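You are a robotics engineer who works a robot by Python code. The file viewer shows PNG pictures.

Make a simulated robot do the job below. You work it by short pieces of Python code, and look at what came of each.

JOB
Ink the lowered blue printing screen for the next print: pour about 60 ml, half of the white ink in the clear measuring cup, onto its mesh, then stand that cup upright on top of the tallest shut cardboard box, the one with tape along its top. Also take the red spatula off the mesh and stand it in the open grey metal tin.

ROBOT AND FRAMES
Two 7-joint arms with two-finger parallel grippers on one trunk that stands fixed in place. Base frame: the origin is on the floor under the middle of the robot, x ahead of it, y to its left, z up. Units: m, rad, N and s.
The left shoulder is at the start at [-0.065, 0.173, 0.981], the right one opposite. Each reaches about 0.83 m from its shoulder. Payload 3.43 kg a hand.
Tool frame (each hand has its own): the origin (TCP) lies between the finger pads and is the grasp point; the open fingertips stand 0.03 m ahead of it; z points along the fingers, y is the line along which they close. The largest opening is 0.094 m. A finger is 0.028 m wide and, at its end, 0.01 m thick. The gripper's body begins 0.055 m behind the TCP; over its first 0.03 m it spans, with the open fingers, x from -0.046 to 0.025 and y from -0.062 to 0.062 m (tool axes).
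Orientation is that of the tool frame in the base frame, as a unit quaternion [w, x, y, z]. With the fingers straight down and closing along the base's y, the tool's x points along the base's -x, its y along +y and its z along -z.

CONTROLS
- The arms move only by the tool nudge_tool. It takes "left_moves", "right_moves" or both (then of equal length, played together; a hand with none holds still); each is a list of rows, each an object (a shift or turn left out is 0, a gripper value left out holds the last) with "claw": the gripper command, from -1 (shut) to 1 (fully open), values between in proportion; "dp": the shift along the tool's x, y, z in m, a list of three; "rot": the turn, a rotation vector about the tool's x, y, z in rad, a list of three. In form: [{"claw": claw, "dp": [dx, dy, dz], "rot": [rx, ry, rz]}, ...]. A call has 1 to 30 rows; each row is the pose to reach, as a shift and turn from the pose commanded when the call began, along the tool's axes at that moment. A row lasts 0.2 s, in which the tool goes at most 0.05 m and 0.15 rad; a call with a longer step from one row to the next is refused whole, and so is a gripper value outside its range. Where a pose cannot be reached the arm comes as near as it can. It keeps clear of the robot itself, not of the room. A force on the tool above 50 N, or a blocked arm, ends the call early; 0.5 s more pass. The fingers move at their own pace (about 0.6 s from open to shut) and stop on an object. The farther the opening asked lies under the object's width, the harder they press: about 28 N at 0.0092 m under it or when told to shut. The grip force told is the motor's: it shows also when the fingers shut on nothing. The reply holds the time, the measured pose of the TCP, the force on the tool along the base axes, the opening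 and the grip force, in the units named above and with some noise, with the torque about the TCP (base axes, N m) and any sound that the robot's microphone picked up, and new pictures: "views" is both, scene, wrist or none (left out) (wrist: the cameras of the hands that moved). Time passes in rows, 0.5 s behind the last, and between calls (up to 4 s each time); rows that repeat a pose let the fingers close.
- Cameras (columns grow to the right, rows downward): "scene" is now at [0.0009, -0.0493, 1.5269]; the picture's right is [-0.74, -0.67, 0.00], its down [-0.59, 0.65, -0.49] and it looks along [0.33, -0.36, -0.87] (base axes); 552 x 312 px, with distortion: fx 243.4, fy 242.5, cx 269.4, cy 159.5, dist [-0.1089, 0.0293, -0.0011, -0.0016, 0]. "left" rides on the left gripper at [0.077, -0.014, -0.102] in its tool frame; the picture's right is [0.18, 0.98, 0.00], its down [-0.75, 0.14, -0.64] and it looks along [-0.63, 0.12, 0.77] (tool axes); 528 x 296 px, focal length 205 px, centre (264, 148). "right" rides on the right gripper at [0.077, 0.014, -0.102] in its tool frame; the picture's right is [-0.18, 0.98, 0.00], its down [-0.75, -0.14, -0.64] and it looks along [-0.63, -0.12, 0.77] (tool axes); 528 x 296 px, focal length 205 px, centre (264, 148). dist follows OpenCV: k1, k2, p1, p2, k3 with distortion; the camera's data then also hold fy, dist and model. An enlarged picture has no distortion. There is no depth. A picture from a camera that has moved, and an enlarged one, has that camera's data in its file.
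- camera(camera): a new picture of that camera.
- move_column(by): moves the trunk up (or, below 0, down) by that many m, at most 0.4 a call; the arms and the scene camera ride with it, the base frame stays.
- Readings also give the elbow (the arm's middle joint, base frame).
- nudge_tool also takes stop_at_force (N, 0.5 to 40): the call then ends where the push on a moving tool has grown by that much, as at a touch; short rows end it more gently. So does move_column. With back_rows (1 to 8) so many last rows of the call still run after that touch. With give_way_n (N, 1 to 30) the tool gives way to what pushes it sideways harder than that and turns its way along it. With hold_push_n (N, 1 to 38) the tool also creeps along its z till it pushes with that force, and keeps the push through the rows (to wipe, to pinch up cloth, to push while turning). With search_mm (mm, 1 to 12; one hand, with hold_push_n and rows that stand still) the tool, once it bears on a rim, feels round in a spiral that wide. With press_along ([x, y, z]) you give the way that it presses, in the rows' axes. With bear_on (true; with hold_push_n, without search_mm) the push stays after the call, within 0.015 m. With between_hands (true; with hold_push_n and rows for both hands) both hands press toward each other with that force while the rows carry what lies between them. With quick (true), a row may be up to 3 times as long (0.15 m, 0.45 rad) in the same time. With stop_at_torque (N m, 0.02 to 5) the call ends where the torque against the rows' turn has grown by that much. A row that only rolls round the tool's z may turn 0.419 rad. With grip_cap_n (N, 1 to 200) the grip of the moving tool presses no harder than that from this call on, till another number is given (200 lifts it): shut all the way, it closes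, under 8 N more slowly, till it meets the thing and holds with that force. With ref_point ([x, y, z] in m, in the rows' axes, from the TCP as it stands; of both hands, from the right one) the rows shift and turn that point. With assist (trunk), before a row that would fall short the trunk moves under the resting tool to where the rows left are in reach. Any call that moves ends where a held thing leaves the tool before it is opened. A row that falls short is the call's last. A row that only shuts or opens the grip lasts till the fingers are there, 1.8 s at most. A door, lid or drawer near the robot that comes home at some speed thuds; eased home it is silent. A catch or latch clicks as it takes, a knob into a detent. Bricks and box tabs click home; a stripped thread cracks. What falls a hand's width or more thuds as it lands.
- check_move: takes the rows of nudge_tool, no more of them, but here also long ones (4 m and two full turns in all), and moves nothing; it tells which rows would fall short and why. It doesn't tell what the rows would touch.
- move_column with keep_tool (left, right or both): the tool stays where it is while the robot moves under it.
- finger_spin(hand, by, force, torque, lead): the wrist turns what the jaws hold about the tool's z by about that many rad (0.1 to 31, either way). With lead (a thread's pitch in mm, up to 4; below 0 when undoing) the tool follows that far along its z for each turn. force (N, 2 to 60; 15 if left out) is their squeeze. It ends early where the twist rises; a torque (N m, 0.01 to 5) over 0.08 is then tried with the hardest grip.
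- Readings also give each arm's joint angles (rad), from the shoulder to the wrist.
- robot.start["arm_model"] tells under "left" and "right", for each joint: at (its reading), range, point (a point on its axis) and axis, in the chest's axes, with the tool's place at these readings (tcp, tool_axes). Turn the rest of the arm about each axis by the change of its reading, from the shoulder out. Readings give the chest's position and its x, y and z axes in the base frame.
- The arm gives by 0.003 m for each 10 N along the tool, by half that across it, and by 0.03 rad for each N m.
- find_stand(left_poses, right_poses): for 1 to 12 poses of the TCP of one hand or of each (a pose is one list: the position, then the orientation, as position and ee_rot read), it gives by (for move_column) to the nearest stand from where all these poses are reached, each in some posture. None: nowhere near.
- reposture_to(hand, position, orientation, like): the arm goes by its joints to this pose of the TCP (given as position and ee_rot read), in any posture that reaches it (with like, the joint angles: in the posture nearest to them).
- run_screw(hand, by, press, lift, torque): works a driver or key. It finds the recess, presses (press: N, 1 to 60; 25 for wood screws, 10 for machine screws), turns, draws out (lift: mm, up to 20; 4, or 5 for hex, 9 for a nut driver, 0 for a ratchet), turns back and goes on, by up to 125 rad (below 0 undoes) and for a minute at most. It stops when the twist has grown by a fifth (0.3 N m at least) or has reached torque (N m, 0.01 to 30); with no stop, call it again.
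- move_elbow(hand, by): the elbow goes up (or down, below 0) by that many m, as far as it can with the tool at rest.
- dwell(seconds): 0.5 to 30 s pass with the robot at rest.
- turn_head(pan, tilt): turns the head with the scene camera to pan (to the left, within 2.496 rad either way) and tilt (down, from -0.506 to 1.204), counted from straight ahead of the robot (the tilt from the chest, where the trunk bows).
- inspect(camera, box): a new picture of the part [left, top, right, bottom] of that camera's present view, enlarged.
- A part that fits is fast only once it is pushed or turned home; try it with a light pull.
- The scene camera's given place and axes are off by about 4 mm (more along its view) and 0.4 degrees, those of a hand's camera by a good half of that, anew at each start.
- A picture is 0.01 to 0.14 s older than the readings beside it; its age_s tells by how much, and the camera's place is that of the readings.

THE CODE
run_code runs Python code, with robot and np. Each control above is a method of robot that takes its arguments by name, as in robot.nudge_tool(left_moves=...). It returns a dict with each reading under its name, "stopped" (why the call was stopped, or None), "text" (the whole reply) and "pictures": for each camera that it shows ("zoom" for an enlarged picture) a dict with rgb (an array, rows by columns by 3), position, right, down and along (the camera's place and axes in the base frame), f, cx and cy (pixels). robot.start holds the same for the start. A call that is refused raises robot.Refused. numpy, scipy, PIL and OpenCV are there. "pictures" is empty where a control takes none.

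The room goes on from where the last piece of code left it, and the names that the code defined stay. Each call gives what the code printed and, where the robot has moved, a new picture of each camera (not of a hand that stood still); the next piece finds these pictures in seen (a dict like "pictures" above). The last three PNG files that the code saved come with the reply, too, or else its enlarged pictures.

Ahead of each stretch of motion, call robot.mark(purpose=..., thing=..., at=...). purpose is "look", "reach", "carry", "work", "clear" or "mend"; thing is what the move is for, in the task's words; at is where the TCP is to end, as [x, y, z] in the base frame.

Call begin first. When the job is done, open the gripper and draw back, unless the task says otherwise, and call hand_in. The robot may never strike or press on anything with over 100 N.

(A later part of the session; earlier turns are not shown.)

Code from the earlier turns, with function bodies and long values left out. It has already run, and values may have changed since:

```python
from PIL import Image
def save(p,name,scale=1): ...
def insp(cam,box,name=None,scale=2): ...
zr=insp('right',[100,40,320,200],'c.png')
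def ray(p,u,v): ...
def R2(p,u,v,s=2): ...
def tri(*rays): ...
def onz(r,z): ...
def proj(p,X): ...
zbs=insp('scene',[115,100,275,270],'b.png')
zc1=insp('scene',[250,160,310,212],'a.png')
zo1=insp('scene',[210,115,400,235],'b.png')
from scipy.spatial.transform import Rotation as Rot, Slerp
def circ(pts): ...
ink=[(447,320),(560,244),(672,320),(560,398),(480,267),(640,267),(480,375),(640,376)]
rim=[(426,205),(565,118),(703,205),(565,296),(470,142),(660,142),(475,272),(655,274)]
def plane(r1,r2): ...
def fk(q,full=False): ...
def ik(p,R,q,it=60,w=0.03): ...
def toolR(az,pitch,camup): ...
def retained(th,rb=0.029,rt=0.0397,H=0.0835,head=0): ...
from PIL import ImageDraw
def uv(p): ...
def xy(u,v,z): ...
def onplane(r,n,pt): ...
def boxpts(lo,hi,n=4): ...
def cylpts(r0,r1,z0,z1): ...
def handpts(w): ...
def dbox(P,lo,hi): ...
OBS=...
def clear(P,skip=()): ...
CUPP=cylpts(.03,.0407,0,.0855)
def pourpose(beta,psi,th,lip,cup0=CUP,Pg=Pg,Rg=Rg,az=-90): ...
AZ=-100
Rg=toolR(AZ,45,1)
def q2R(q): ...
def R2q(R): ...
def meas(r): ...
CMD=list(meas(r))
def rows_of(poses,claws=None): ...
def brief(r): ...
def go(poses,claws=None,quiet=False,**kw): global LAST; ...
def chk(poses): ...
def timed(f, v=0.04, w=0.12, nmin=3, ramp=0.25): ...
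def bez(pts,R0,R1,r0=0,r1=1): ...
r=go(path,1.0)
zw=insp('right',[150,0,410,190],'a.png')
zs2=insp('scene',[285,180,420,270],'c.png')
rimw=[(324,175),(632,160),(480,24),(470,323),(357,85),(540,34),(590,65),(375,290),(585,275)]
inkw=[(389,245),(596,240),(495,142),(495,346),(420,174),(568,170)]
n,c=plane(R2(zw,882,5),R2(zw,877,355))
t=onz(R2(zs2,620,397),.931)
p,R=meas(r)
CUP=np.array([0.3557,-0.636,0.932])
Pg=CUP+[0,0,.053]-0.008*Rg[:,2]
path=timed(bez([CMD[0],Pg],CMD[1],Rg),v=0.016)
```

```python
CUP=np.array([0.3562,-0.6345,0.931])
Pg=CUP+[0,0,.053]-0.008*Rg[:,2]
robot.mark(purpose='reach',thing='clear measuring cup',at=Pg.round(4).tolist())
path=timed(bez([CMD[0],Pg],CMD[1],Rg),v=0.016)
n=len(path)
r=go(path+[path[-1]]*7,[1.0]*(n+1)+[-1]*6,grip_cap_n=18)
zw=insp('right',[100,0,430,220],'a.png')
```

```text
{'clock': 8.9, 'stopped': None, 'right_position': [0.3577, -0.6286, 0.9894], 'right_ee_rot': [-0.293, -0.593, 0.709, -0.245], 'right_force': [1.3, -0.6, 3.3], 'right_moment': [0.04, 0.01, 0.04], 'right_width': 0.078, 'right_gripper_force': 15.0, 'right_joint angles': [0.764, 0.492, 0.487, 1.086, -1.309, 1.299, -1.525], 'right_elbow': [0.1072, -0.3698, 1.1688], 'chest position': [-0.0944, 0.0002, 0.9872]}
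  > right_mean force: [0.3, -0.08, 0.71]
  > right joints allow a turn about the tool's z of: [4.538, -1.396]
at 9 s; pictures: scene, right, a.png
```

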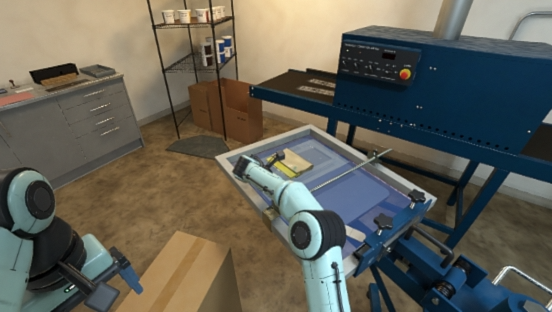

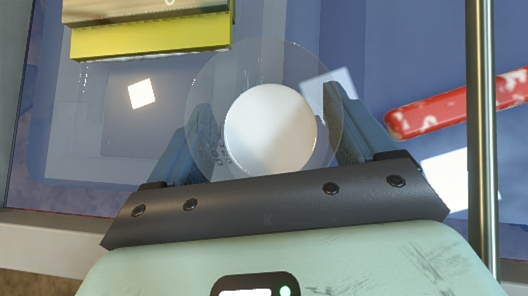

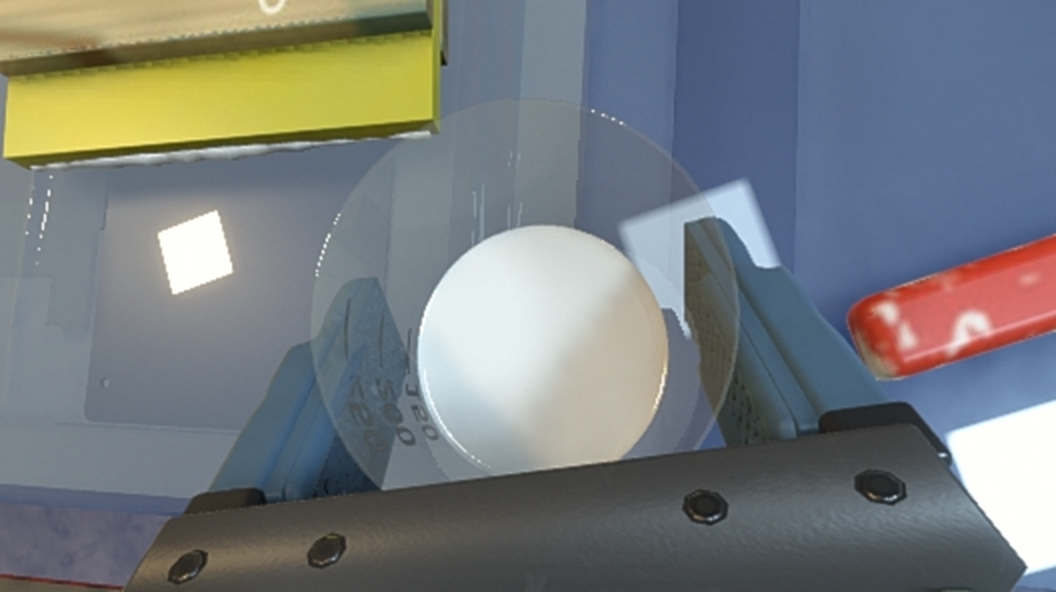

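```python
zw0=zw
rim0=[(311,300),(738,300),(530,99),(337,215),(610,117),(700,195),(370,470),(700,445)]
ink0=[(418,350),(669,350),(545,225),(455,260),(635,262),(470,460),(635,440)]
for z in (1.015,1.018,1.021): print('rim',z,circ([onz(R2(zw0,*q),z) for q in rim0]))
for z in (.970,.973,.976): print('ink',z,circ([onz(R2(zw0,*q),z) for q in ink0]))
BETA=50;PSI=-157
a=np.radians(AZ-BETA);L0=CUP+[0,0,.0855]+.0407*np.array([np.cos(a),np.sin(a),0])
LU,LV=.316,.268
def lipz(th): return np.interp(th,[40,60,70],[1.043,1.022,1.020])
def pp(th): return pourpose(BETA,PSI,th,xy(LU,LV,lipz(th)),CUP,Pg,Rg,AZ)
def f(s,full=False):
    L1=xy(LU,LV,lipz(40))
    L=bez([L0,L0+[0,0,.06],L1+[0.02,0.03,.03],L1],Rg,Rg)(s)[0]
    a=np.clip((s-.2)/.8,0,1);a=a*a*(2-a)
    o=pourpose(BETA,AZ-BETA+(PSI-AZ+BETA)*a,40*a,L,CUP,Pg,Rg,AZ)
    return o if full else o[:2]
for s in np.linspace(0,1,9):
    p,R,C=f(s,True);print(round(s,2),p.round(3),clear(p+handpts(.078)@R.T)[0],clear(C))
for th in (50,58,63,68):
    p,R,C=pp(th);print(th,p.round(3),clear(p+handpts(.078)@R.T)[0],clear(C))
path=timed(f,v=0.014,w=0.06);print(len(path))
chk(path+[pp(t)[:2] for t in (46,52,58,64,70)])
```

```text
rim 1.015 (array([ 0.3548, -0.6391,  0.0412]), np.float64(0.0009))
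rim 1.018 (array([ 0.3545, -0.6382,  0.04  ]), np.float64(0.0009))
rim 1.021 (array([ 0.3543, -0.6374,  0.0388]), np.float64(0.0009))
ink 0.97 (array([ 0.3547, -0.639 ,  0.0347]), np.float64(0.0008))
ink 0.973 (array([ 0.3546, -0.6385,  0.034 ]), np.float64(0.0007))
ink 0.976 (array([ 0.3544, -0.6379,  0.0333]), np.float64(0.0007))
0.0 [ 0.357 -0.629  0.99 ] ('bracket', 0.013) [('mesh', 0.001), ('squeegee', 0.036)]
0.12 [ 0.355 -0.632  1.009] ('bracket', 0.018) [('mesh', 0.021), ('squeegee', 0.036)]
0.25 [ 0.35  -0.64   1.024] ('bracket', 0.027) [('squeegee', 0.032), ('mesh', 0.035)]
0.38 [ 0.344 -0.652  1.035] ('rod', 0.037) [('squeegee', 0.03), ('mesh', 0.044)]
0.5 [ 0.336 -0.666  1.044] ('rod', 0.039) [('squeegee', 0.033), ('mesh', 0.051)]
0.62 [ 0.328 -0.682  1.051] ('rod', 0.039) [('squeegee', 0.038), ('mesh', 0.055)]
0.75 [ 0.319 -0.699  1.054] ('rod', 0.039) [('squeegee', 0.042), ('mesh', 0.057)]
0.88 [ 0.31  -0.715  1.055] ('rod', 0.038) [('squeegee', 0.043), ('rod', 0.056)]
1.0 [ 0.302 -0.729  1.051] ('rod', 0.033) [('squeegee', 0.041), ('rod', 0.05)]
50 [ 0.3   -0.73   1.049] ('rod', 0.029) [('squeegee', 0.04), ('rod', 0.043)]
58 [ 0.297 -0.731  1.047] ('rod', 0.025) [('rod', 0.038), ('squeegee', 0.04)]
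63 [ 0.295 -0.732  1.049] ('rod', 0.023) [('rod', 0.037), ('squeegee', 0.043)]
68 [ 0.293 -0.733  1.051] ('rod', 0.022) [('rod', 0.036), ('squeegee', 0.048)]
20
every row is in reach
at 9 s; pictures: scene
```

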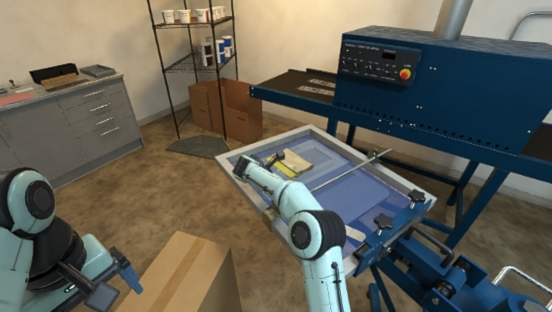

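```python
def lipz(th): return np.interp(th,[40,60,70],[1.038,1.016,1.014])
LU,LV=.314,.268
path=timed(f,v=0.014,w=0.06)
robot.mark(purpose='carry',thing='clear measuring cup',at=path[-1][0].round(4).tolist())
r=go(path,-1)
zw=insp('right',[100,0,430,220],'a.png')
zc2=insp('scene',[260,140,350,222],'b.png')
```

```text
{'clock': 13.1, 'stopped': None, 'right_position': [0.3004, -0.7287, 1.0435], 'right_ee_rot': [0.017, -0.486, 0.825, -0.289], 'right_force': [0.0, 0.3, -2.1], 'right_moment': [0.01, 0.01, 0.03], 'right_width': 0.078, 'right_gripper_force': 14.8, 'right_joint angles': [1.267, 0.464, 0.723, 0.803, -0.6, 1.03, -1.819], 'right_elbow': [0.0394, -0.4126, 1.1712], 'chest position': [-0.0943, -0.0001, 0.9872]}
  > right joints allow a turn about the tool's z of: [5.061, -1.222]
at 13 s; pictures: scene, right, a.png, b.png
```

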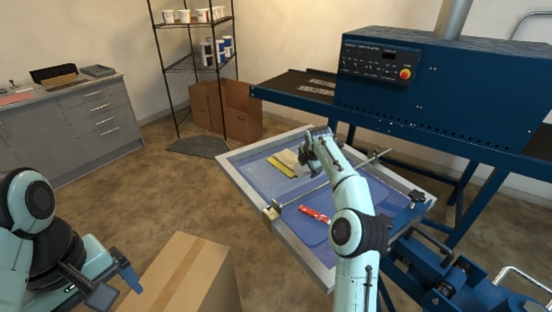

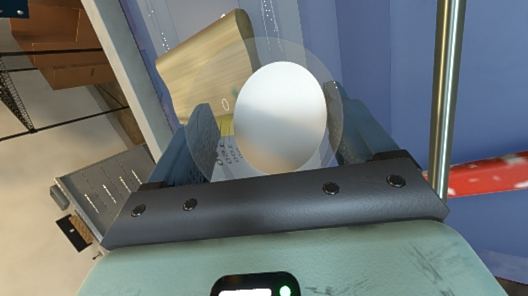

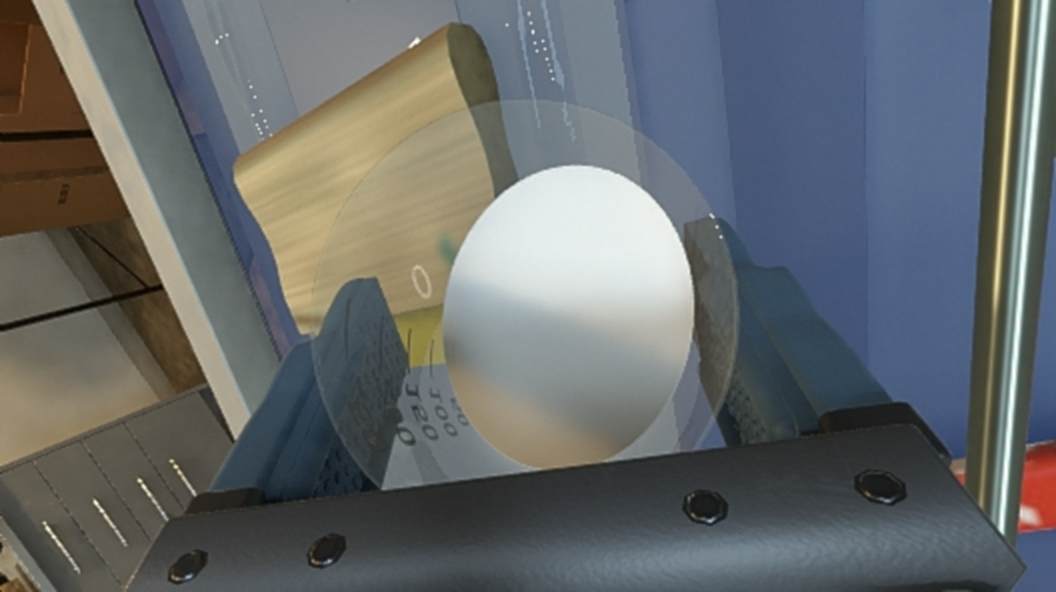

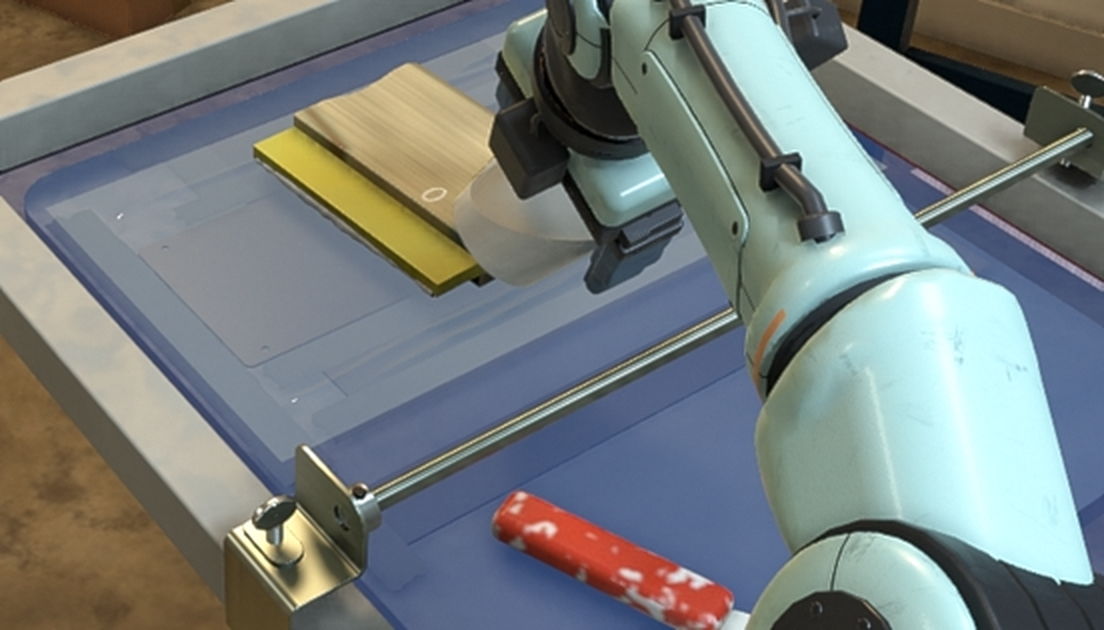

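```python
def camR(p): 
    M=np.stack([p['right'],p['down'],p['along']],1);U,_,Vt=np.linalg.svd(M);return U@Vt
C0=np.array([0.3546,-0.6386,0.9335]);HH=0.083;RB=0.0295;RT=0.0397
cup_c=camR(zw0).T@(C0-zw0['position']);cupR_c=camR(zw0).T
def cupw(p): return p['position']+camR(p)@cup_c,camR(p)@cupR_c
def vol(th,h0):
    h=np.linspace(0,HH,800);r=RB+(RT-RB)*h/HH
    x0=np.clip((h-h0)/max(np.tan(th),1e-4)/r,-1,1)
    return np.trapezoid(r*r*(np.arccos(x0)-x0*np.sqrt(1-x0**2)),h)*1e6
from scipy.optimize import brentq
def outline(p,V):
    c,Rc=cupw(p);n=Rc.T@[0,0,1];th=np.arccos(min(1,n[2]));h0=brentq(lambda h:vol(th,h)-V,-.2,.2)
    a=np.linspace(0,2*np.pi,90);k=(RT-RB)/HH;g=-(n[0]*np.cos(a)+n[1]*np.sin(a))/n[2]
    h=np.clip((h0+g*RB)/(1-g*k),0,HH);r=RB+k*h
    return c+np.stack([r*np.cos(a),r*np.sin(a),h],1)@Rc.T,np.degrees(th)
def overlay(p,Vs,name,s=2):
    im=Image.fromarray(p['rgb']).resize((p['rgb'].shape[1]*s,p['rgb'].shape[0]*s),Image.LANCZOS);dr=ImageDraw.Draw(im)
    c,Rc=cupw(p);a=np.linspace(0,2*np.pi,60)
    sets=[(c+np.stack([.0405*np.cos(a),.0405*np.sin(a),HH+0*a],1)@Rc.T,'yellow')]+[(outline(p,V)[0],col) for V,col in zip(Vs,['red','lime','blue','magenta'])]
    for X,col in sets:
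        for u,v in (proj(p,X)+.5)*s-.5: dr.ellipse([u-1,v-1,u+1,v+1],fill=col)
    im.save(name);print('tilt',outline(p,60)[1])
def volpts(p,pts):
    c,Rc=cupw(p);n=Rc.T@[0,0,1];th=np.arccos(min(1,n[2]));out=[];k=(RT-RB)/HH
    for q in pts:
        o,d=R2(p,*q);o=Rc.T@(o-c);d=Rc.T@d
        A=d[0]**2+d[1]**2-(k*d[2])**2;B=2*(o[0]*d[0]+o[1]*d[1]-(RB+k*o[2])*k*d[2]);Cc=o[0]**2+o[1]**2-(RB+k*o[2])**2
        t=(-B+np.sqrt(B*B-4*A*Cc))/(2*A);X=o+t*d
        if X[2]<0: X=o-d*o[2]/d[2]
        out.append(round(vol(th,X@n/n[2]),1))
    return out
print(volpts(zw0,ink0));print(volpts(zw,[(444,325),(693,295),(575,165),(560,468),(480,220),(660,205),(470,420),(650,425)]))
overlay(zw0,[120],'a.png');overlay(zw,[120],'b.png')
```

```text
[np.float64(117.3), np.float64(115.4), np.float64(123.8), np.float64(126.1), np.float64(123.4), np.float64(127.6), np.float64(125.3)]
[np.float64(112.2), np.float64(119.8), np.float64(127.8), np.float64(129.4), np.float64(120.8), np.float64(125.4), np.float64(115.8), np.float64(128.5)]
tilt 3.1945284701301985e-06
tilt 39.68429689077638
at 13 s; pictures: a.png, b.png
```

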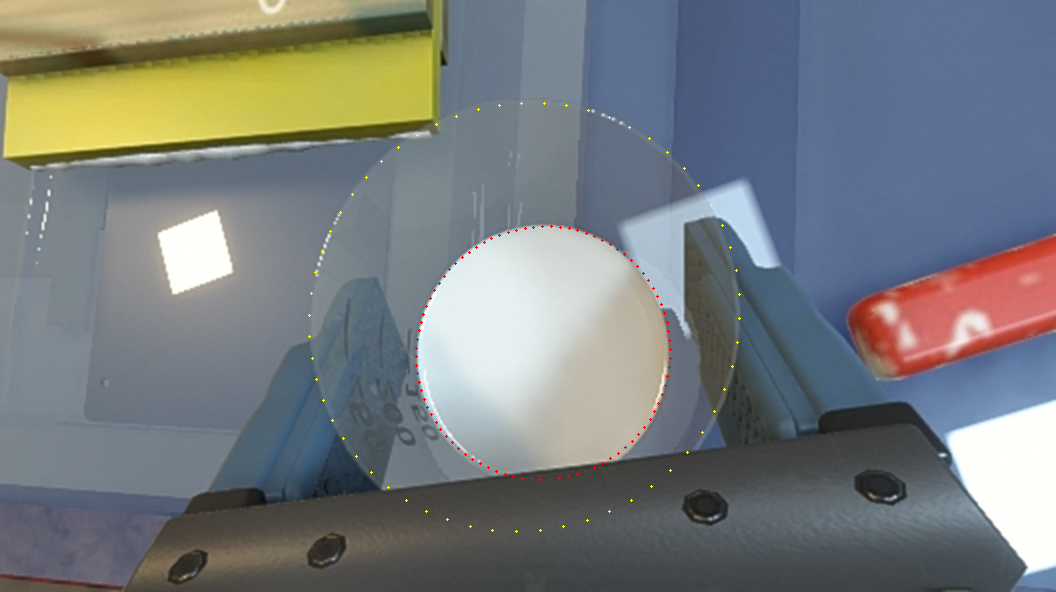

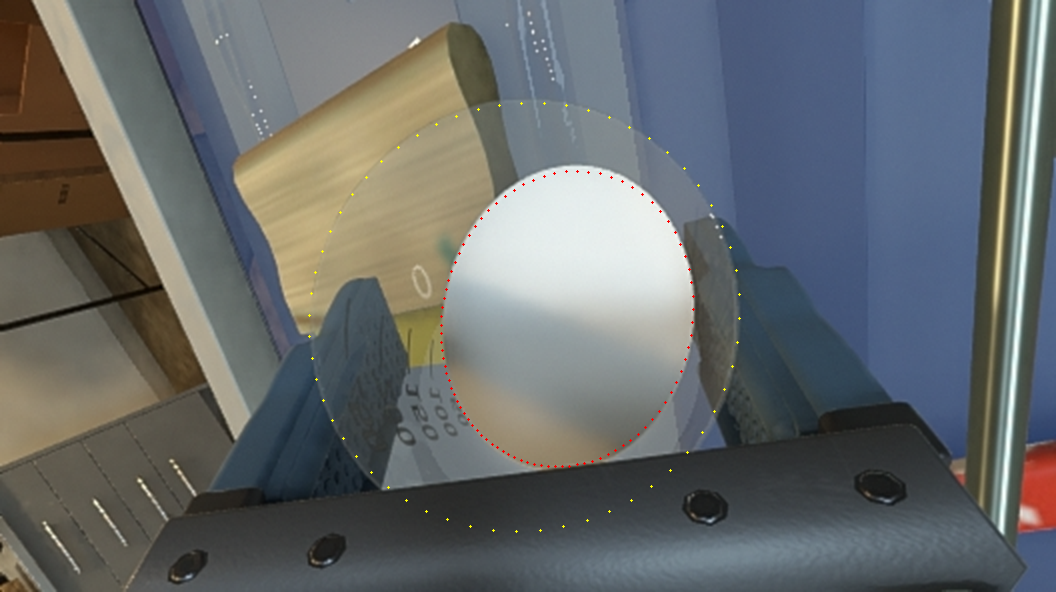

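```python
ths=[41,43,45,47,49,50.5,52,53,54,55,56,57,57.8,58.5,59]
robot.mark(purpose='work',thing='pour white ink from the measuring cup onto the mesh',at=pp(62)[0].round(4).tolist())
r=go([pp(t)[:2] for t in ths],-1)
zw=insp('right',[100,0,430,220],'a.png');overlay(zw,[120,90,60],'b.png')
zc2=insp('scene',[260,140,350,222],'c.png')
```

```text
{'clock': 16.4, 'stopped': None, 'right_position': [0.2954, -0.7308, 1.0403], 'right_ee_rot': [0.174, -0.433, 0.831, -0.304], 'right_force': [-0.1, -0.7, -1.7], 'right_moment': [-0.02, 0.01, 0.03], 'right_width': 0.078, 'right_gripper_force': 15.5, 'right_joint angles': [1.581, 0.478, 0.986, 0.949, -0.314, 0.841, -1.887], 'right_elbow': [-0.0025, -0.4237, 1.1791], 'chest position': [-0.0941, -0.0001, 0.9875]}
  > right joints allow a turn about the tool's z of: [5.236, -1.222]
tilt 58.91813705401612
at 18 s; pictures: scene, right, a.png, b.png, c.png
```

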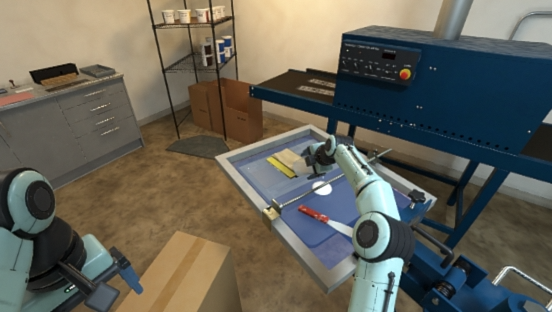

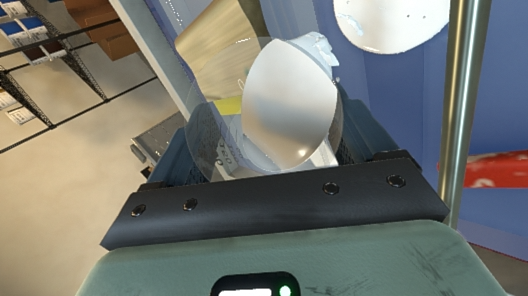

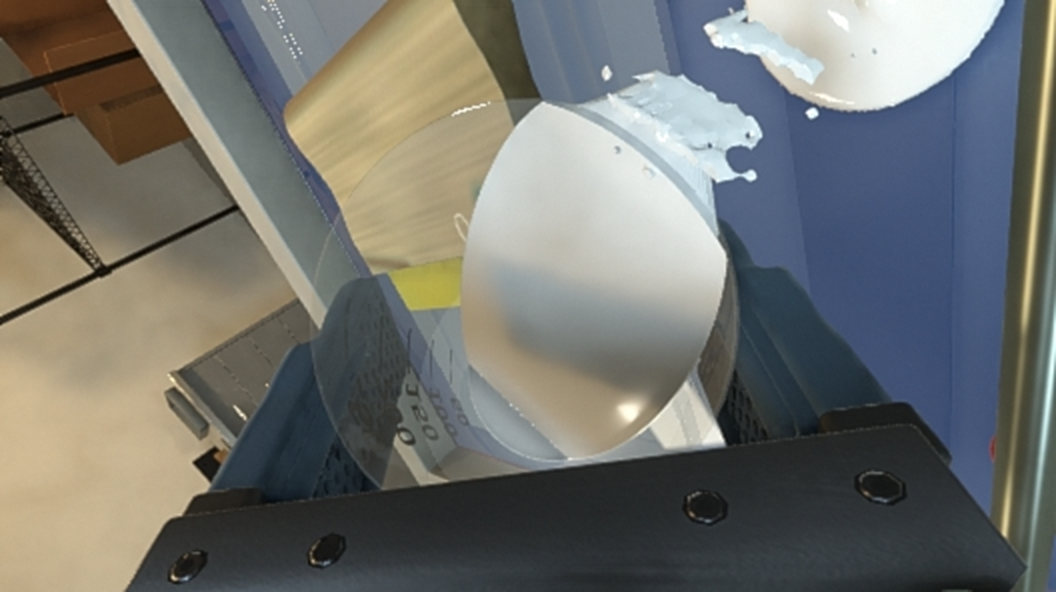

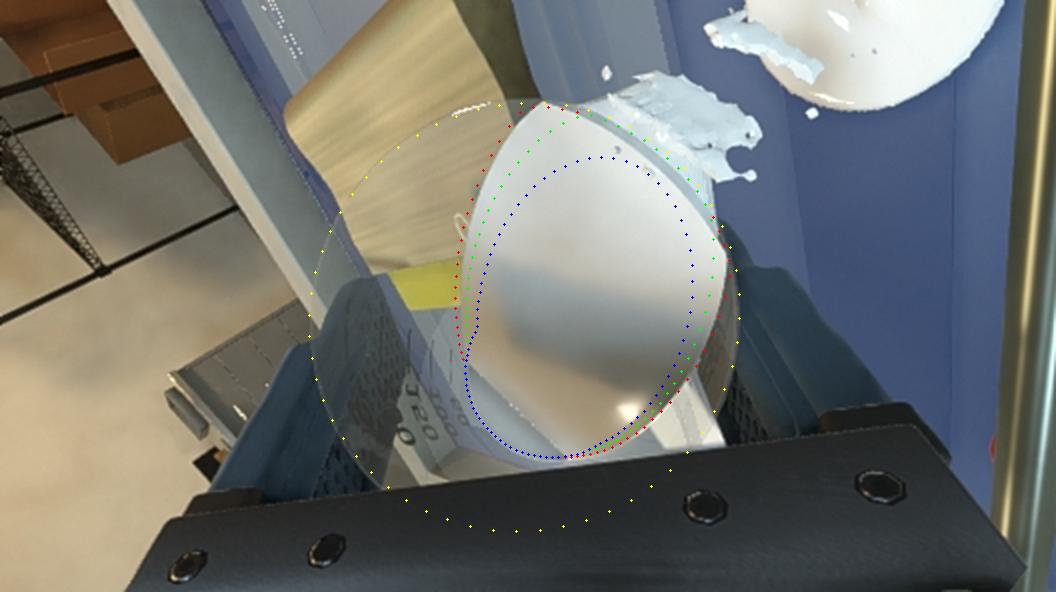

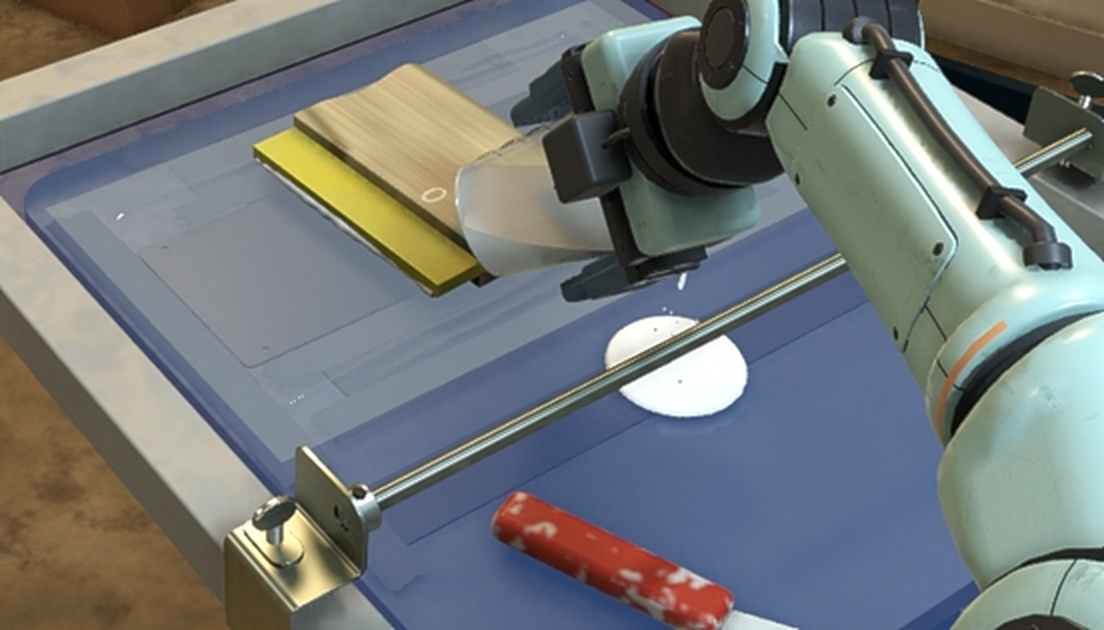

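```python
rr=robot.inspect(camera='right',box=[100,0,430,220]);zw=rr['pictures']['zoom'];print(rr.get('clock'))
save(zw,'a.png',2);overlay(zw,[100,80,60],'b.png')
zc2=insp('scene',[260,140,350,222],'c.png')
```

```text
None
tilt 58.994027668191336
at 23 s; pictures: a.png, b.png, c.png
```

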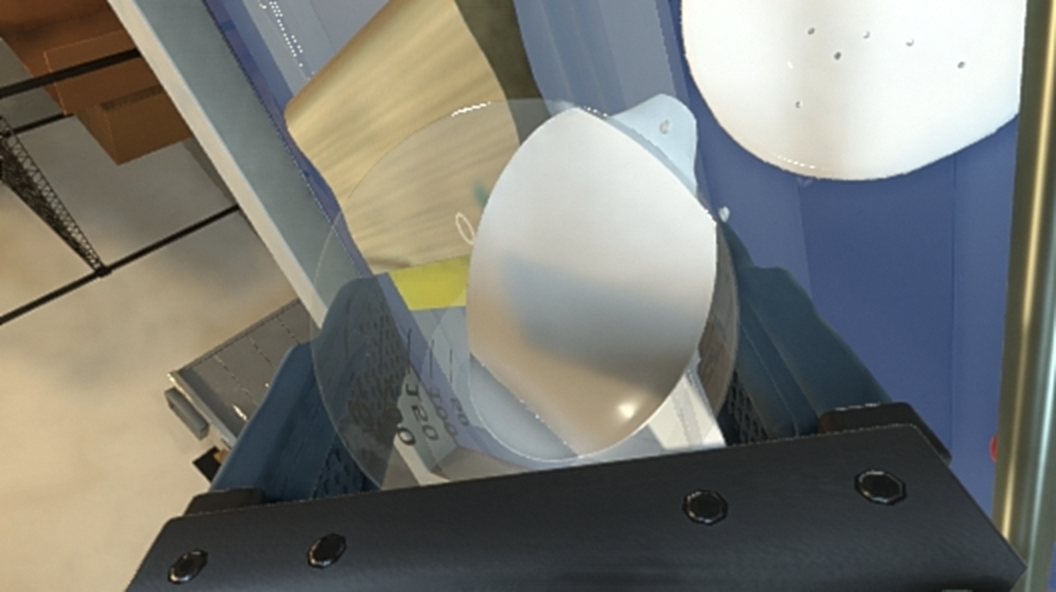

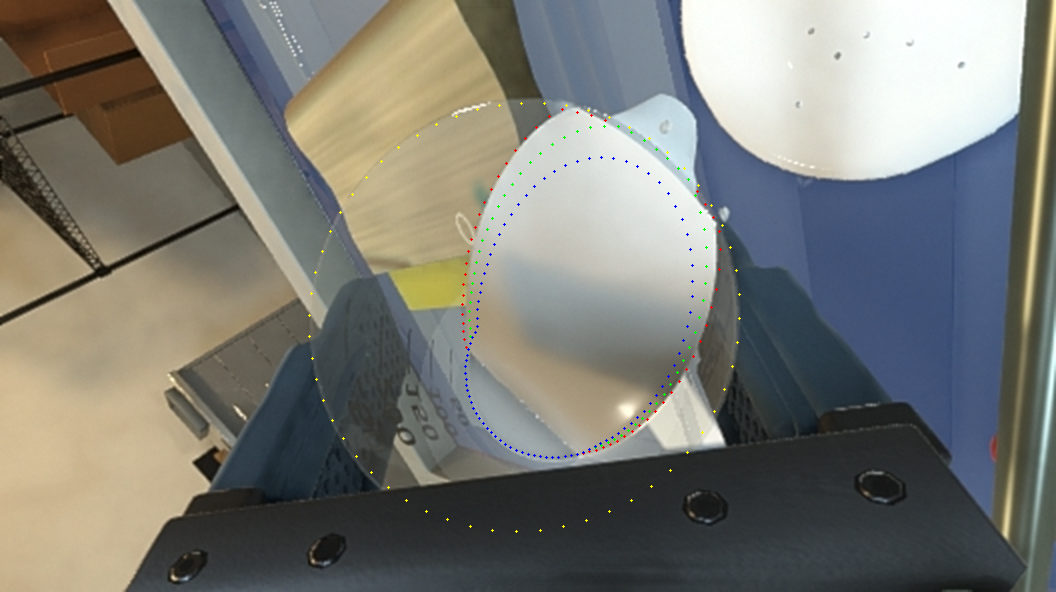

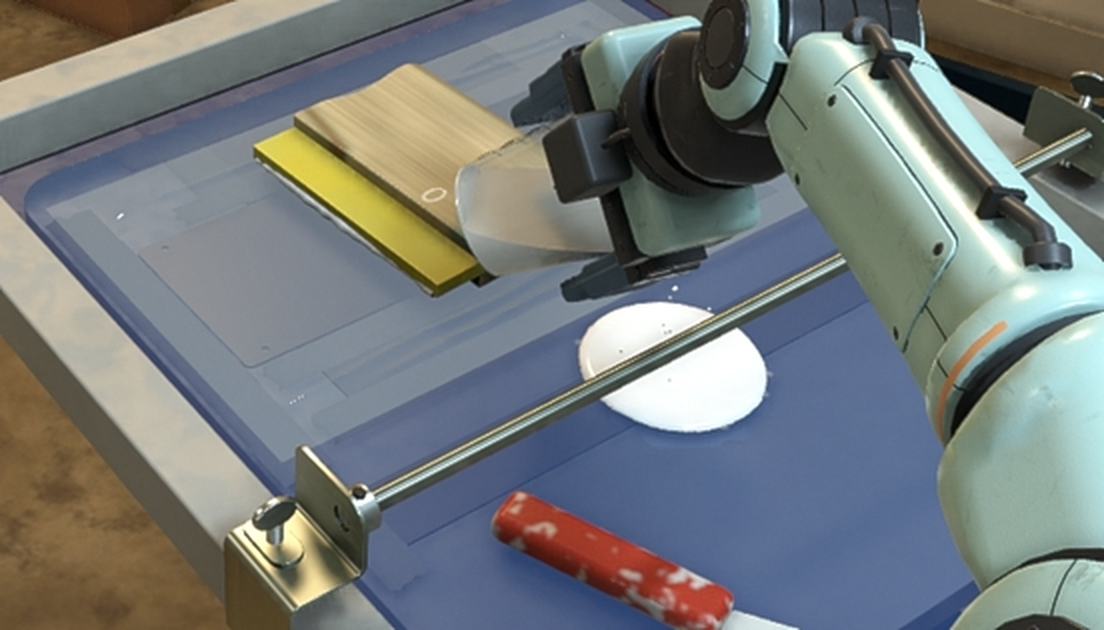

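```python
from scipy.ndimage import map_coordinates
def estV(p):
    c,Rc=cupw(p);n=Rc.T@[0,0,1];th=np.arccos(min(1,n[2]));k=(RT-RB)/HH
    img=np.asarray(p['rgb']).astype(float).min(2)
    a=np.linspace(0,2*np.pi,120,endpoint=False);g=-(n[0]*np.cos(a)+n[1]*np.sin(a))/n[2]
    hs=np.arange(-0.02,0.04,0.0004);sc=[]
    for h0 in hs:
        h=(h0+g*RB)/(1-g*k);r=RB+k*h;m=(h>0.012)&(h<HH-.006)
        U=proj(p,c+np.stack([r*np.cos(a),r*np.sin(a),h],1)@Rc.T)
        T=np.roll(U,-1,0)-np.roll(U,1,0);N=np.stack([T[:,1],-T[:,0]],1);N/=np.linalg.norm(N,axis=1)[:,None]
        N*=np.sign(((U-U.mean(0))*N).sum(1))[:,None]
        d=map_coordinates(img,(U-1.5*N)[m].T[::-1],order=1)-map_coordinates(img,(U+1.5*N)[m].T[::-1],order=1)
        sc.append(np.clip(d,-40,40).mean() if m.sum()>10 else -99)
    sc=np.convolve(sc,np.ones(5)/5,'same');i=int(np.argmax(sc))
    return round(vol(th,hs[i]),1),round(sc[i],1),round(np.degrees(th),1)
v0=estV(zw);print('test',v0)
log=[]
if 90<v0[0]<103:
    r=go([pp(t)[:2] for t in (59.7,60.7,61.7,62.7,63.7,64.7,65.5,66)],-1,quiet=True);t0=r['clock']
    for i in range(30):
        z=insp('right',[100,0,430,220]);v=estV(z);log.append(z);print(r['clock'],v)
        if v[0]<=63.0 or r['clock']-t0>14: break
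        r=robot.dwell(seconds=1.5 if v[0]>72 else 0.5)
    r=go([pp(t)[:2] for t in (64,60,56,52,48,44,41,40)],-1)
    save(log[-1],'a.png',2)
zw=insp('right',[100,0,430,220]);print(estV(zw));overlay(zw,[70,60,50],'b.png')
zc2=insp('scene',[260,140,350,222],'c.png')
```

```text
test (np.float64(98.3), np.float64(8.1), np.float64(59.0))
29.0 (np.float64(78.9), np.float64(15.7), np.float64(65.9))
30.9 (np.float64(66.7), np.float64(18.4), np.float64(65.9))
31.9 (np.float64(64.1), np.float64(19.1), np.float64(65.9))
32.8 (np.float64(63.3), np.float64(19.2), np.float64(65.9))
33.8 (np.float64(62.4), np.float64(18.7), np.float64(65.9))
{'clock': 36.2, 'stopped': None, 'right_position': [0.3015, -0.7279, 1.0463], 'right_ee_rot': [0.017, -0.486, 0.825, -0.288], 'right_force': [0.2, -0.1, -0.7], 'right_moment': [0.0, 0.02, -0.01], 'right_width': 0.078, 'right_gripper_force': 15.8, 'right_joint angles': [1.279, 0.475, 0.763, 0.791, -0.63, 1.047, -1.813], 'right_elbow': [0.0397, -0.416, 1.173], 'chest position': [-0.0941, 0.0001, 0.9875]}
  > right joints allow a turn about the tool's z of: [5.061, -1.222]
(np.float64(60.2), np.float64(24.3), np.float64(39.7))
tilt 39.72383719450749
at 36 s; pictures: scene, right, a.png, b.png, c.png
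```

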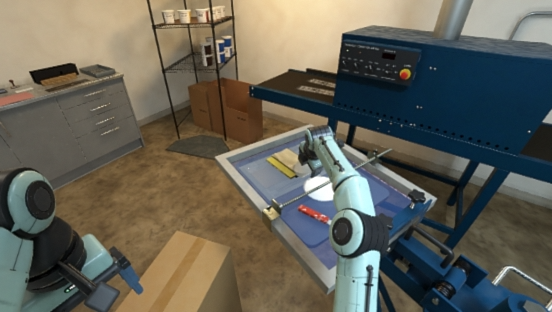

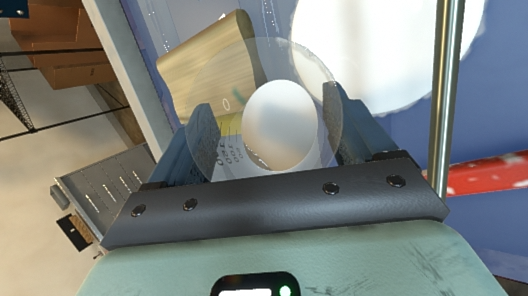

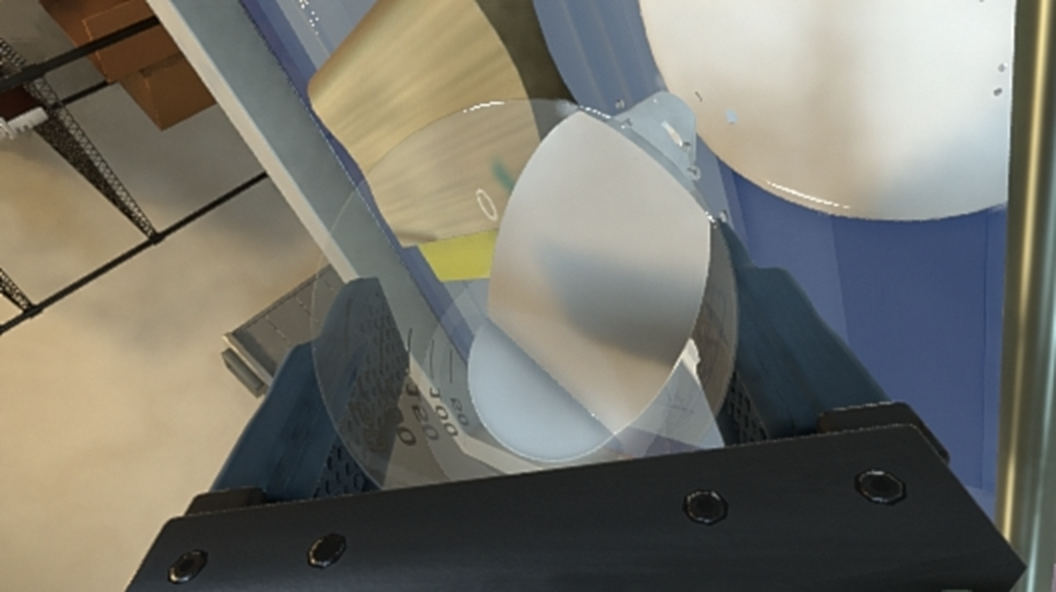

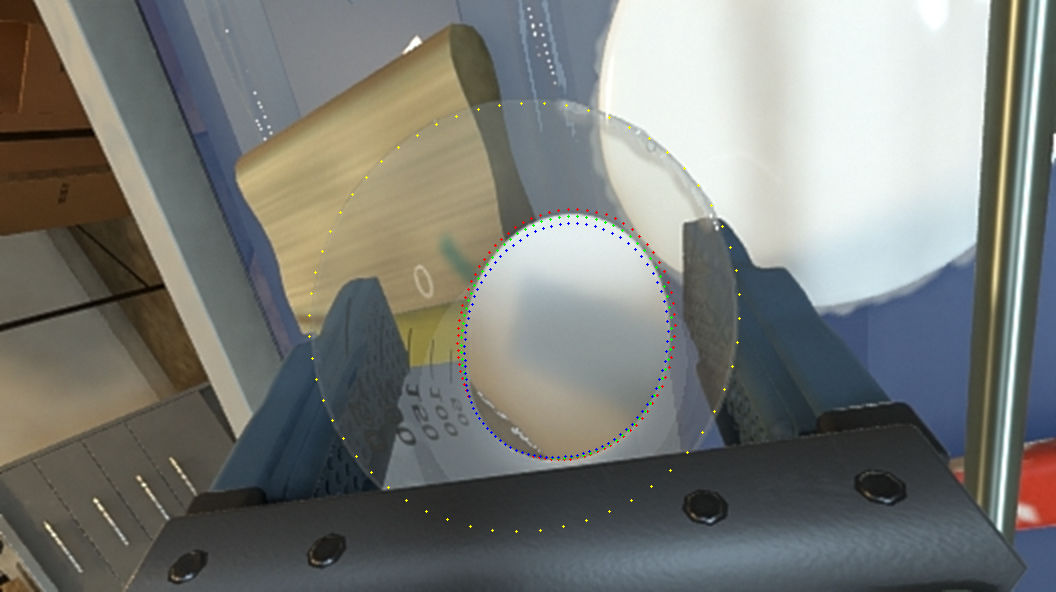

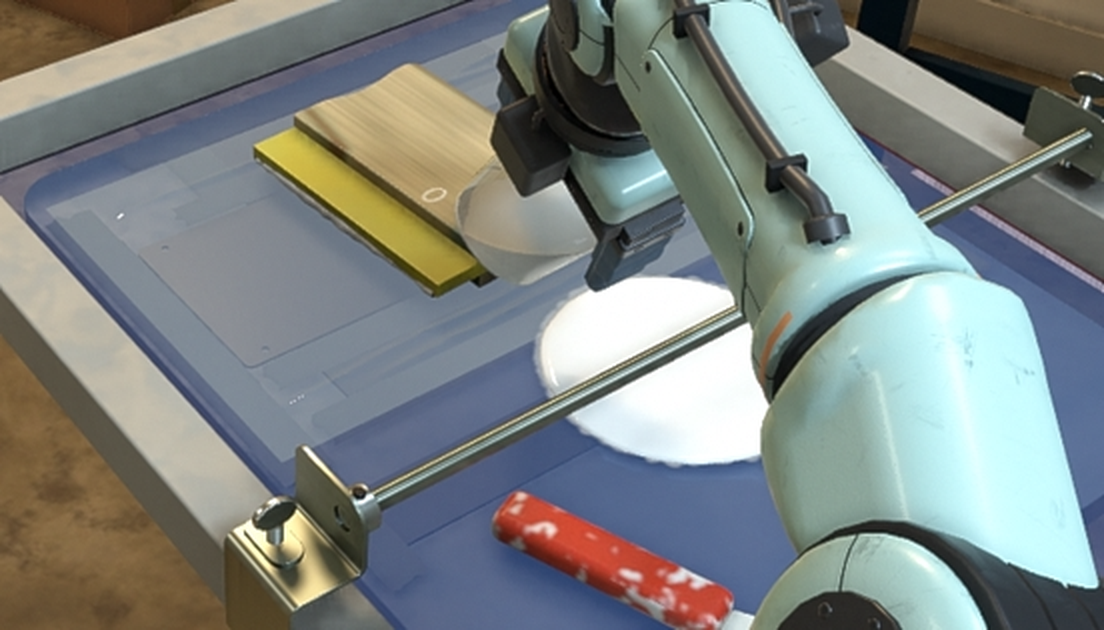

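```python
BOXZ=0.683
CB=np.array([0.555,-0.30,BOXZ])
def cuppose(cb,yaw,th):
    a=np.radians(AZ-BETA);d=np.array([np.cos(a),np.sin(a),0])
    Q=Rot.from_euler('z',yaw,degrees=True)*Rot.from_rotvec(np.cross([0,0,1],d)*np.radians(th))
    return cb+Q.apply(Pg-CUP),Q.as_matrix()@Rg
Pb,Rb=cuppose(CB,42,0)
P0=CMD[0].copy()
def f(s):
    p=bez([P0,[.31,-.71,1.13],[.40,-.58,1.18],[.53,-.33,1.2],Pb+[0,0,.27],Pb+[0,0,.025]],Rg,Rg)(s)[0]
    a=np.clip(s/.35,0,1);a=a*(2-a)
    return p,cuppose(CB,-7+49*np.clip(s/.85,0,1),40*(1-a))[1]
path=timed(f,v=0.034,w=0.11,ramp=0.18);print(len(path))
CT=(CUP+CUPP-Pg)@Rg
for w in (0,0.03):
    q=np.array(r['right_joint angles'])
    for i,(p,R) in enumerate(path):
        q,e=ik(p,R,q,it=12,w=w)
        if i%4==0 or i==len(path)-1: print(i,p.round(3),q.round(2),uv(fk(q,True)[2][3]),clear(p+np.vstack([handpts(.078),CT])@R.T)[0])
chk(path[1::2])
```

```text
32
0 [ 0.3   -0.728  1.047] [ 1.28  0.47  0.76  0.8  -0.63  1.05 -1.81] [-0.0076  0.0284  1.1738] ('rod', 0.029)
4 [ 0.306 -0.718  1.071] [ 1.09  0.5   0.68  0.65 -0.82  1.22 -1.89] [0.0162 0.0094 1.1673] ('rod', 0.045)
8 [ 0.346 -0.653  1.122] [ 0.75  0.45  0.54  0.66 -1.16  1.41 -1.99] [ 0.0363 -0.042   1.183 ] ('rod', 0.086)
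12 [ 0.413 -0.54   1.144] [ 0.48  0.41  0.55  0.81 -1.31  1.5  -1.92] [ 0.0363 -0.0849  1.2027] ('bracket', 0.091)
16 [ 0.478 -0.427  1.117] [ 0.28  0.48  0.58  0.92 -1.4   1.53 -1.79] [ 0.0498 -0.1215  1.1978] ('frameL', 0.122)
20 [ 0.526 -0.341  1.03 ] [ 0.2   0.59  0.58  1.12 -1.48  1.41 -1.6 ] [ 0.0701 -0.1438  1.1759] ('frameL', 0.164)
24 [ 0.548 -0.303  0.904] [ 0.22  0.74  0.53  1.28 -1.62  1.23 -1.38] [ 0.0969 -0.1542  1.134 ] ('mesh', 0.198)
28 [ 0.552 -0.295  0.793] [ 0.22  0.94  0.45  1.27 -1.76  1.15 -1.19] [ 0.1207 -0.1698  1.0757] ('frameL', 0.23)
31 [ 0.552 -0.295  0.767] [ 0.23  0.99  0.43  1.25 -1.79  1.13 -1.16] [ 0.1249 -0.1736  1.0596] ('mesh', 0.23)
0 [ 0.3   -0.728  1.047] [ 1.28  0.47  0.76  0.8  -0.63  1.05 -1.81] [-0.0076  0.0283  1.1739] ('rod', 0.029)
4 [ 0.306 -0.718  1.071] [ 1.09  0.5   0.67  0.65 -0.82  1.22 -1.89] [0.0163 0.0093 1.1674] ('rod', 0.045)
8 [ 0.346 -0.653  1.122] [ 0.75  0.45  0.53  0.66 -1.15  1.41 -1.99] [ 0.0363 -0.0424  1.1832] ('rod', 0.086)
12 [ 0.413 -0.54   1.144] [ 0.47  0.41  0.53  0.81 -1.3   1.5  -1.92] [ 0.036  -0.0859  1.2033] ('bracket', 0.091)
16 [ 0.478 -0.427  1.117] [ 0.26  0.47  0.53  0.92 -1.38  1.52 -1.79] [ 0.0486 -0.1234  1.1994] ('frameL', 0.122)
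20 [ 0.526 -0.341  1.03 ] [ 0.17  0.58  0.52  1.12 -1.45  1.39 -1.6 ] [ 0.0677 -0.1474  1.1793] ('frameL', 0.164)
24 [ 0.548 -0.303  0.904] [ 0.18  0.73  0.45  1.28 -1.58  1.2  -1.38] [ 0.094  -0.1602  1.1395] ('mesh', 0.198)
28 [ 0.552 -0.295  0.793] [ 0.18  0.92  0.36  1.27 -1.71  1.1  -1.19] [ 0.1181 -0.1784  1.0829] ('frameL', 0.23)
31 [ 0.552 -0.295  0.767] [ 0.17  0.97  0.33  1.25 -1.73  1.07 -1.15] [ 0.1222 -0.1838  1.0678] ('mesh', 0.23)
every row is in reach
at 36 s; pictures: scene
```

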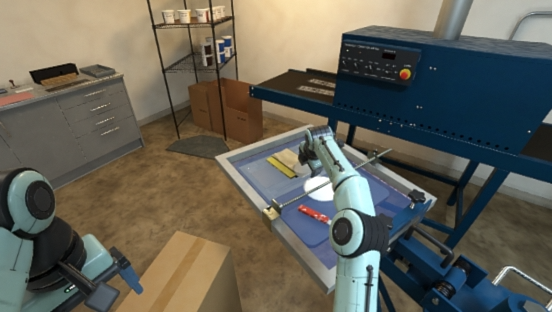

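```python
robot.mark(purpose='carry',thing='clear measuring cup',at=Pb.round(4).tolist())
robot.turn_head(pan=-0.72,tilt=1.0)
path=timed(f,v=0.037,w=0.12,ramp=0.18);print(len(path))
r=go(path,-1)
if not r['stopped']:
    r=go([(Pb+[0,0,.025-.004*i],Rb) for i in range(1,5)]+[(Pb+[0,0,.009-.002*i],Rb) for i in range(1,13)],-1,stop_at_force=2.5)
zw=insp('right',[100,0,430,220]);print(estV(zw));overlay(zw,[120,60],'a.png')
u,v=proj(robot.camera(camera='scene')['pictures']['scene'],CB+[0,0,.04])
zc2=insp('scene',[int(u-40),int(v-30),int(u+40),int(v+30)],'b.png')
```

```text
29
{'clock': 43.6, 'stopped': None, 'right_position': [0.5513, -0.2939, 0.7655], 'right_ee_rot': [0.186, 0.808, -0.448, 0.334], 'right_force': [1.1, 0.4, -1.1], 'right_moment': [-0.02, 0.03, -0.02], 'right_width': 0.078, 'right_gripper_force': 16.4, 'right_joint angles': [0.23, 0.993, 0.442, 1.244, -1.796, 1.131, -1.164], 'right_elbow': [0.2345, -0.2723, 1.0594], 'chest position': [-0.0942, 0.0001, 0.9872]}
  > right joints allow a turn about the tool's z of: [4.712, -1.745]
{'clock': 45.7, 'stopped': "stopped in row 8 (right hand): the force on the tool changed by as much as was asked; the commanded pose now lies on the row's line, as far along as the tool got", 'right_position': [0.5518, -0.2964, 0.7459], 'right_ee_rot': [0.185, 0.808, -0.448, 0.335], 'right_force': [-0.3, 0.1, -0.2], 'right_moment': [0.02, -0.02, -0.01], 'right_width': 0.078, 'right_gripper_force': 16.0, 'right_joint angles': [0.23, 1.03, 0.421, 1.229, -1.813, 1.11, -1.14], 'right_elbow': [0.2382, -0.2683, 1.0444], 'chest position': [-0.0943, 0.0001, 0.9872]}
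  > right joints allow a turn about the tool's z of: [4.538, -1.745]
  > stopped in row 8 (right hand): the force on the tool changed by as much as was asked; the commanded pose now lies on the row's line, as far along as the tool got
(np.float64(58.1), np.float64(35.2), np.float64(0.1))
tilt 0.12549778312983648
at 46 s; pictures: scene, right, a.png, b.png
```

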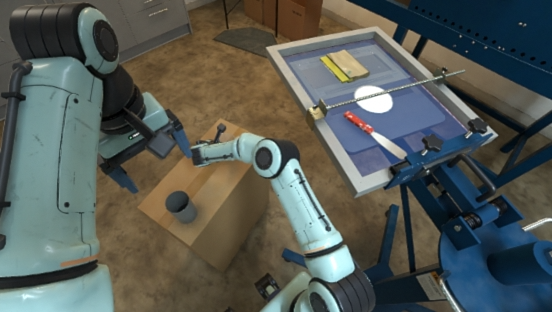

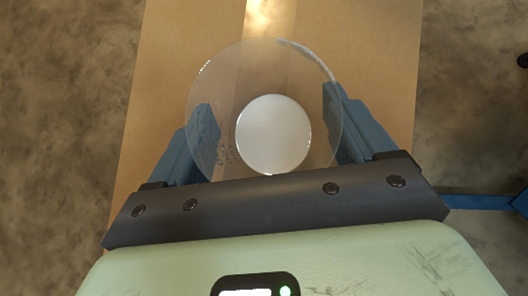

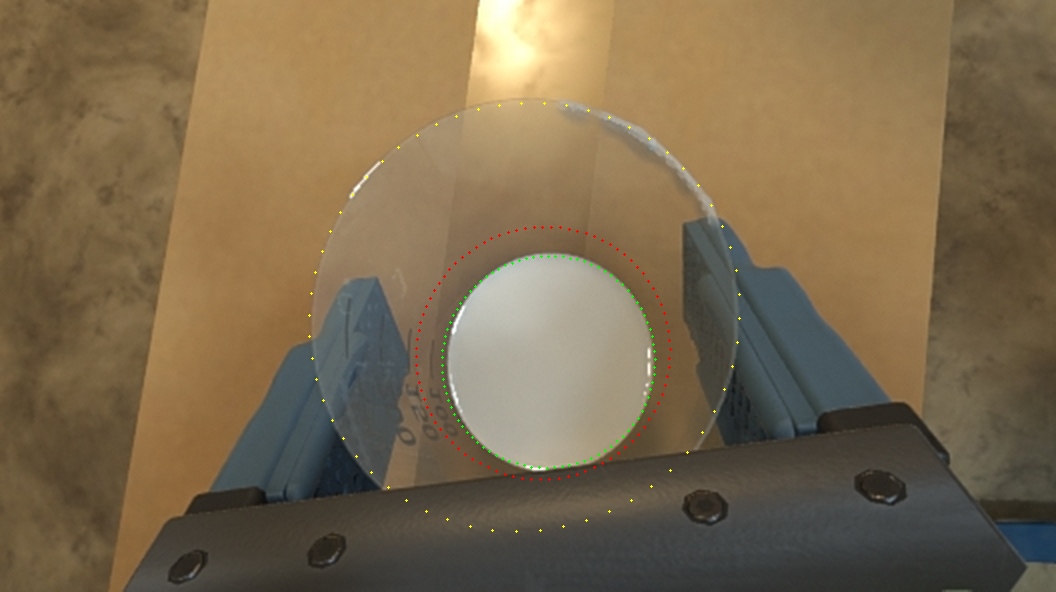

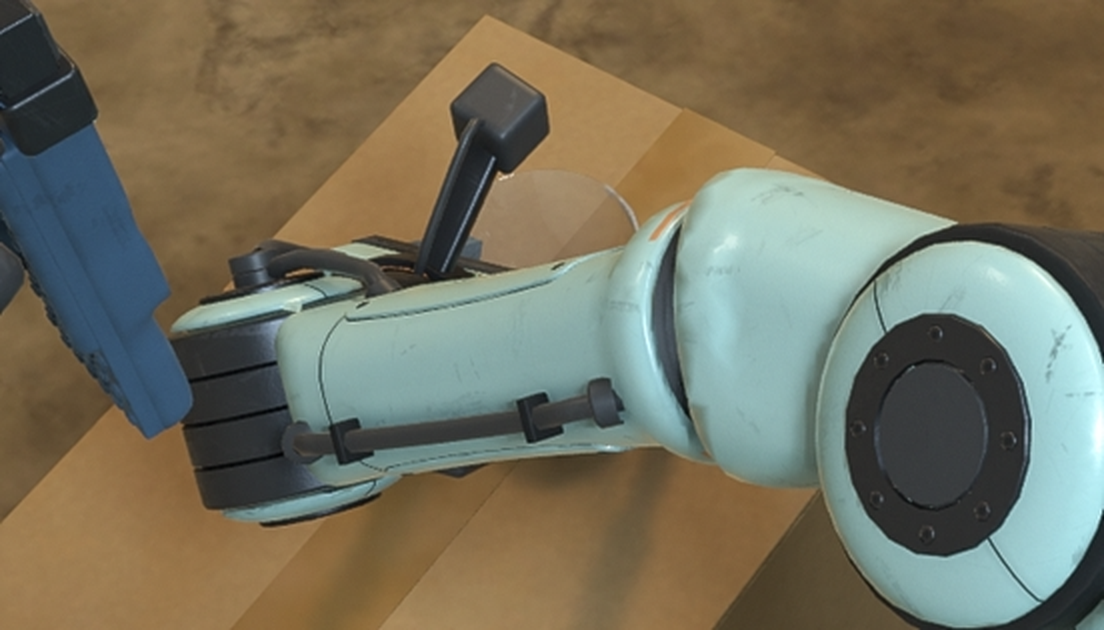

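```python
for z in (.68,.687,.694):
    A=[onz(R2(zw,*q),z) for q in [(208,3),(109,588),(954,3),(924,410)]]
    d=A[0]-A[1];d/=np.linalg.norm(d);nn=np.array([-d[1],d[0],0])
    S=[onz(R2(zbs,*q),z) for q in [(514,501),(299,389),(577,34),(759,101)]]
    print(z,'wrist width',(A[0]-A[2])@nn,(A[1]-A[3])@nn,'scene',np.linalg.norm(S[0]-S[1]),np.linalg.norm(S[2]-S[3]))
print(robot.camera(camera='right')['text'])
zs3=insp('scene',[335,85,445,175],'a.png')
zt3=insp('scene',[155,185,207,230],'b.png')
zt4=insp('left',[225,55,300,110],'c.png')
```

```text
0.68 wrist width 0.2802437396929546 0.2808462420642755 scene 0.26601445449448796 0.2654169738355104
0.687 wrist width 0.2701576282817569 0.270707534070191 scene 0.2637711128990436 0.26320343842738836
0.694 wrist width 0.25997382893922205 0.2605150576878688 scene 0.26158786286829133 0.26098990401929345
taken
at 46 s; pictures: a.png, b.png, c.png
```

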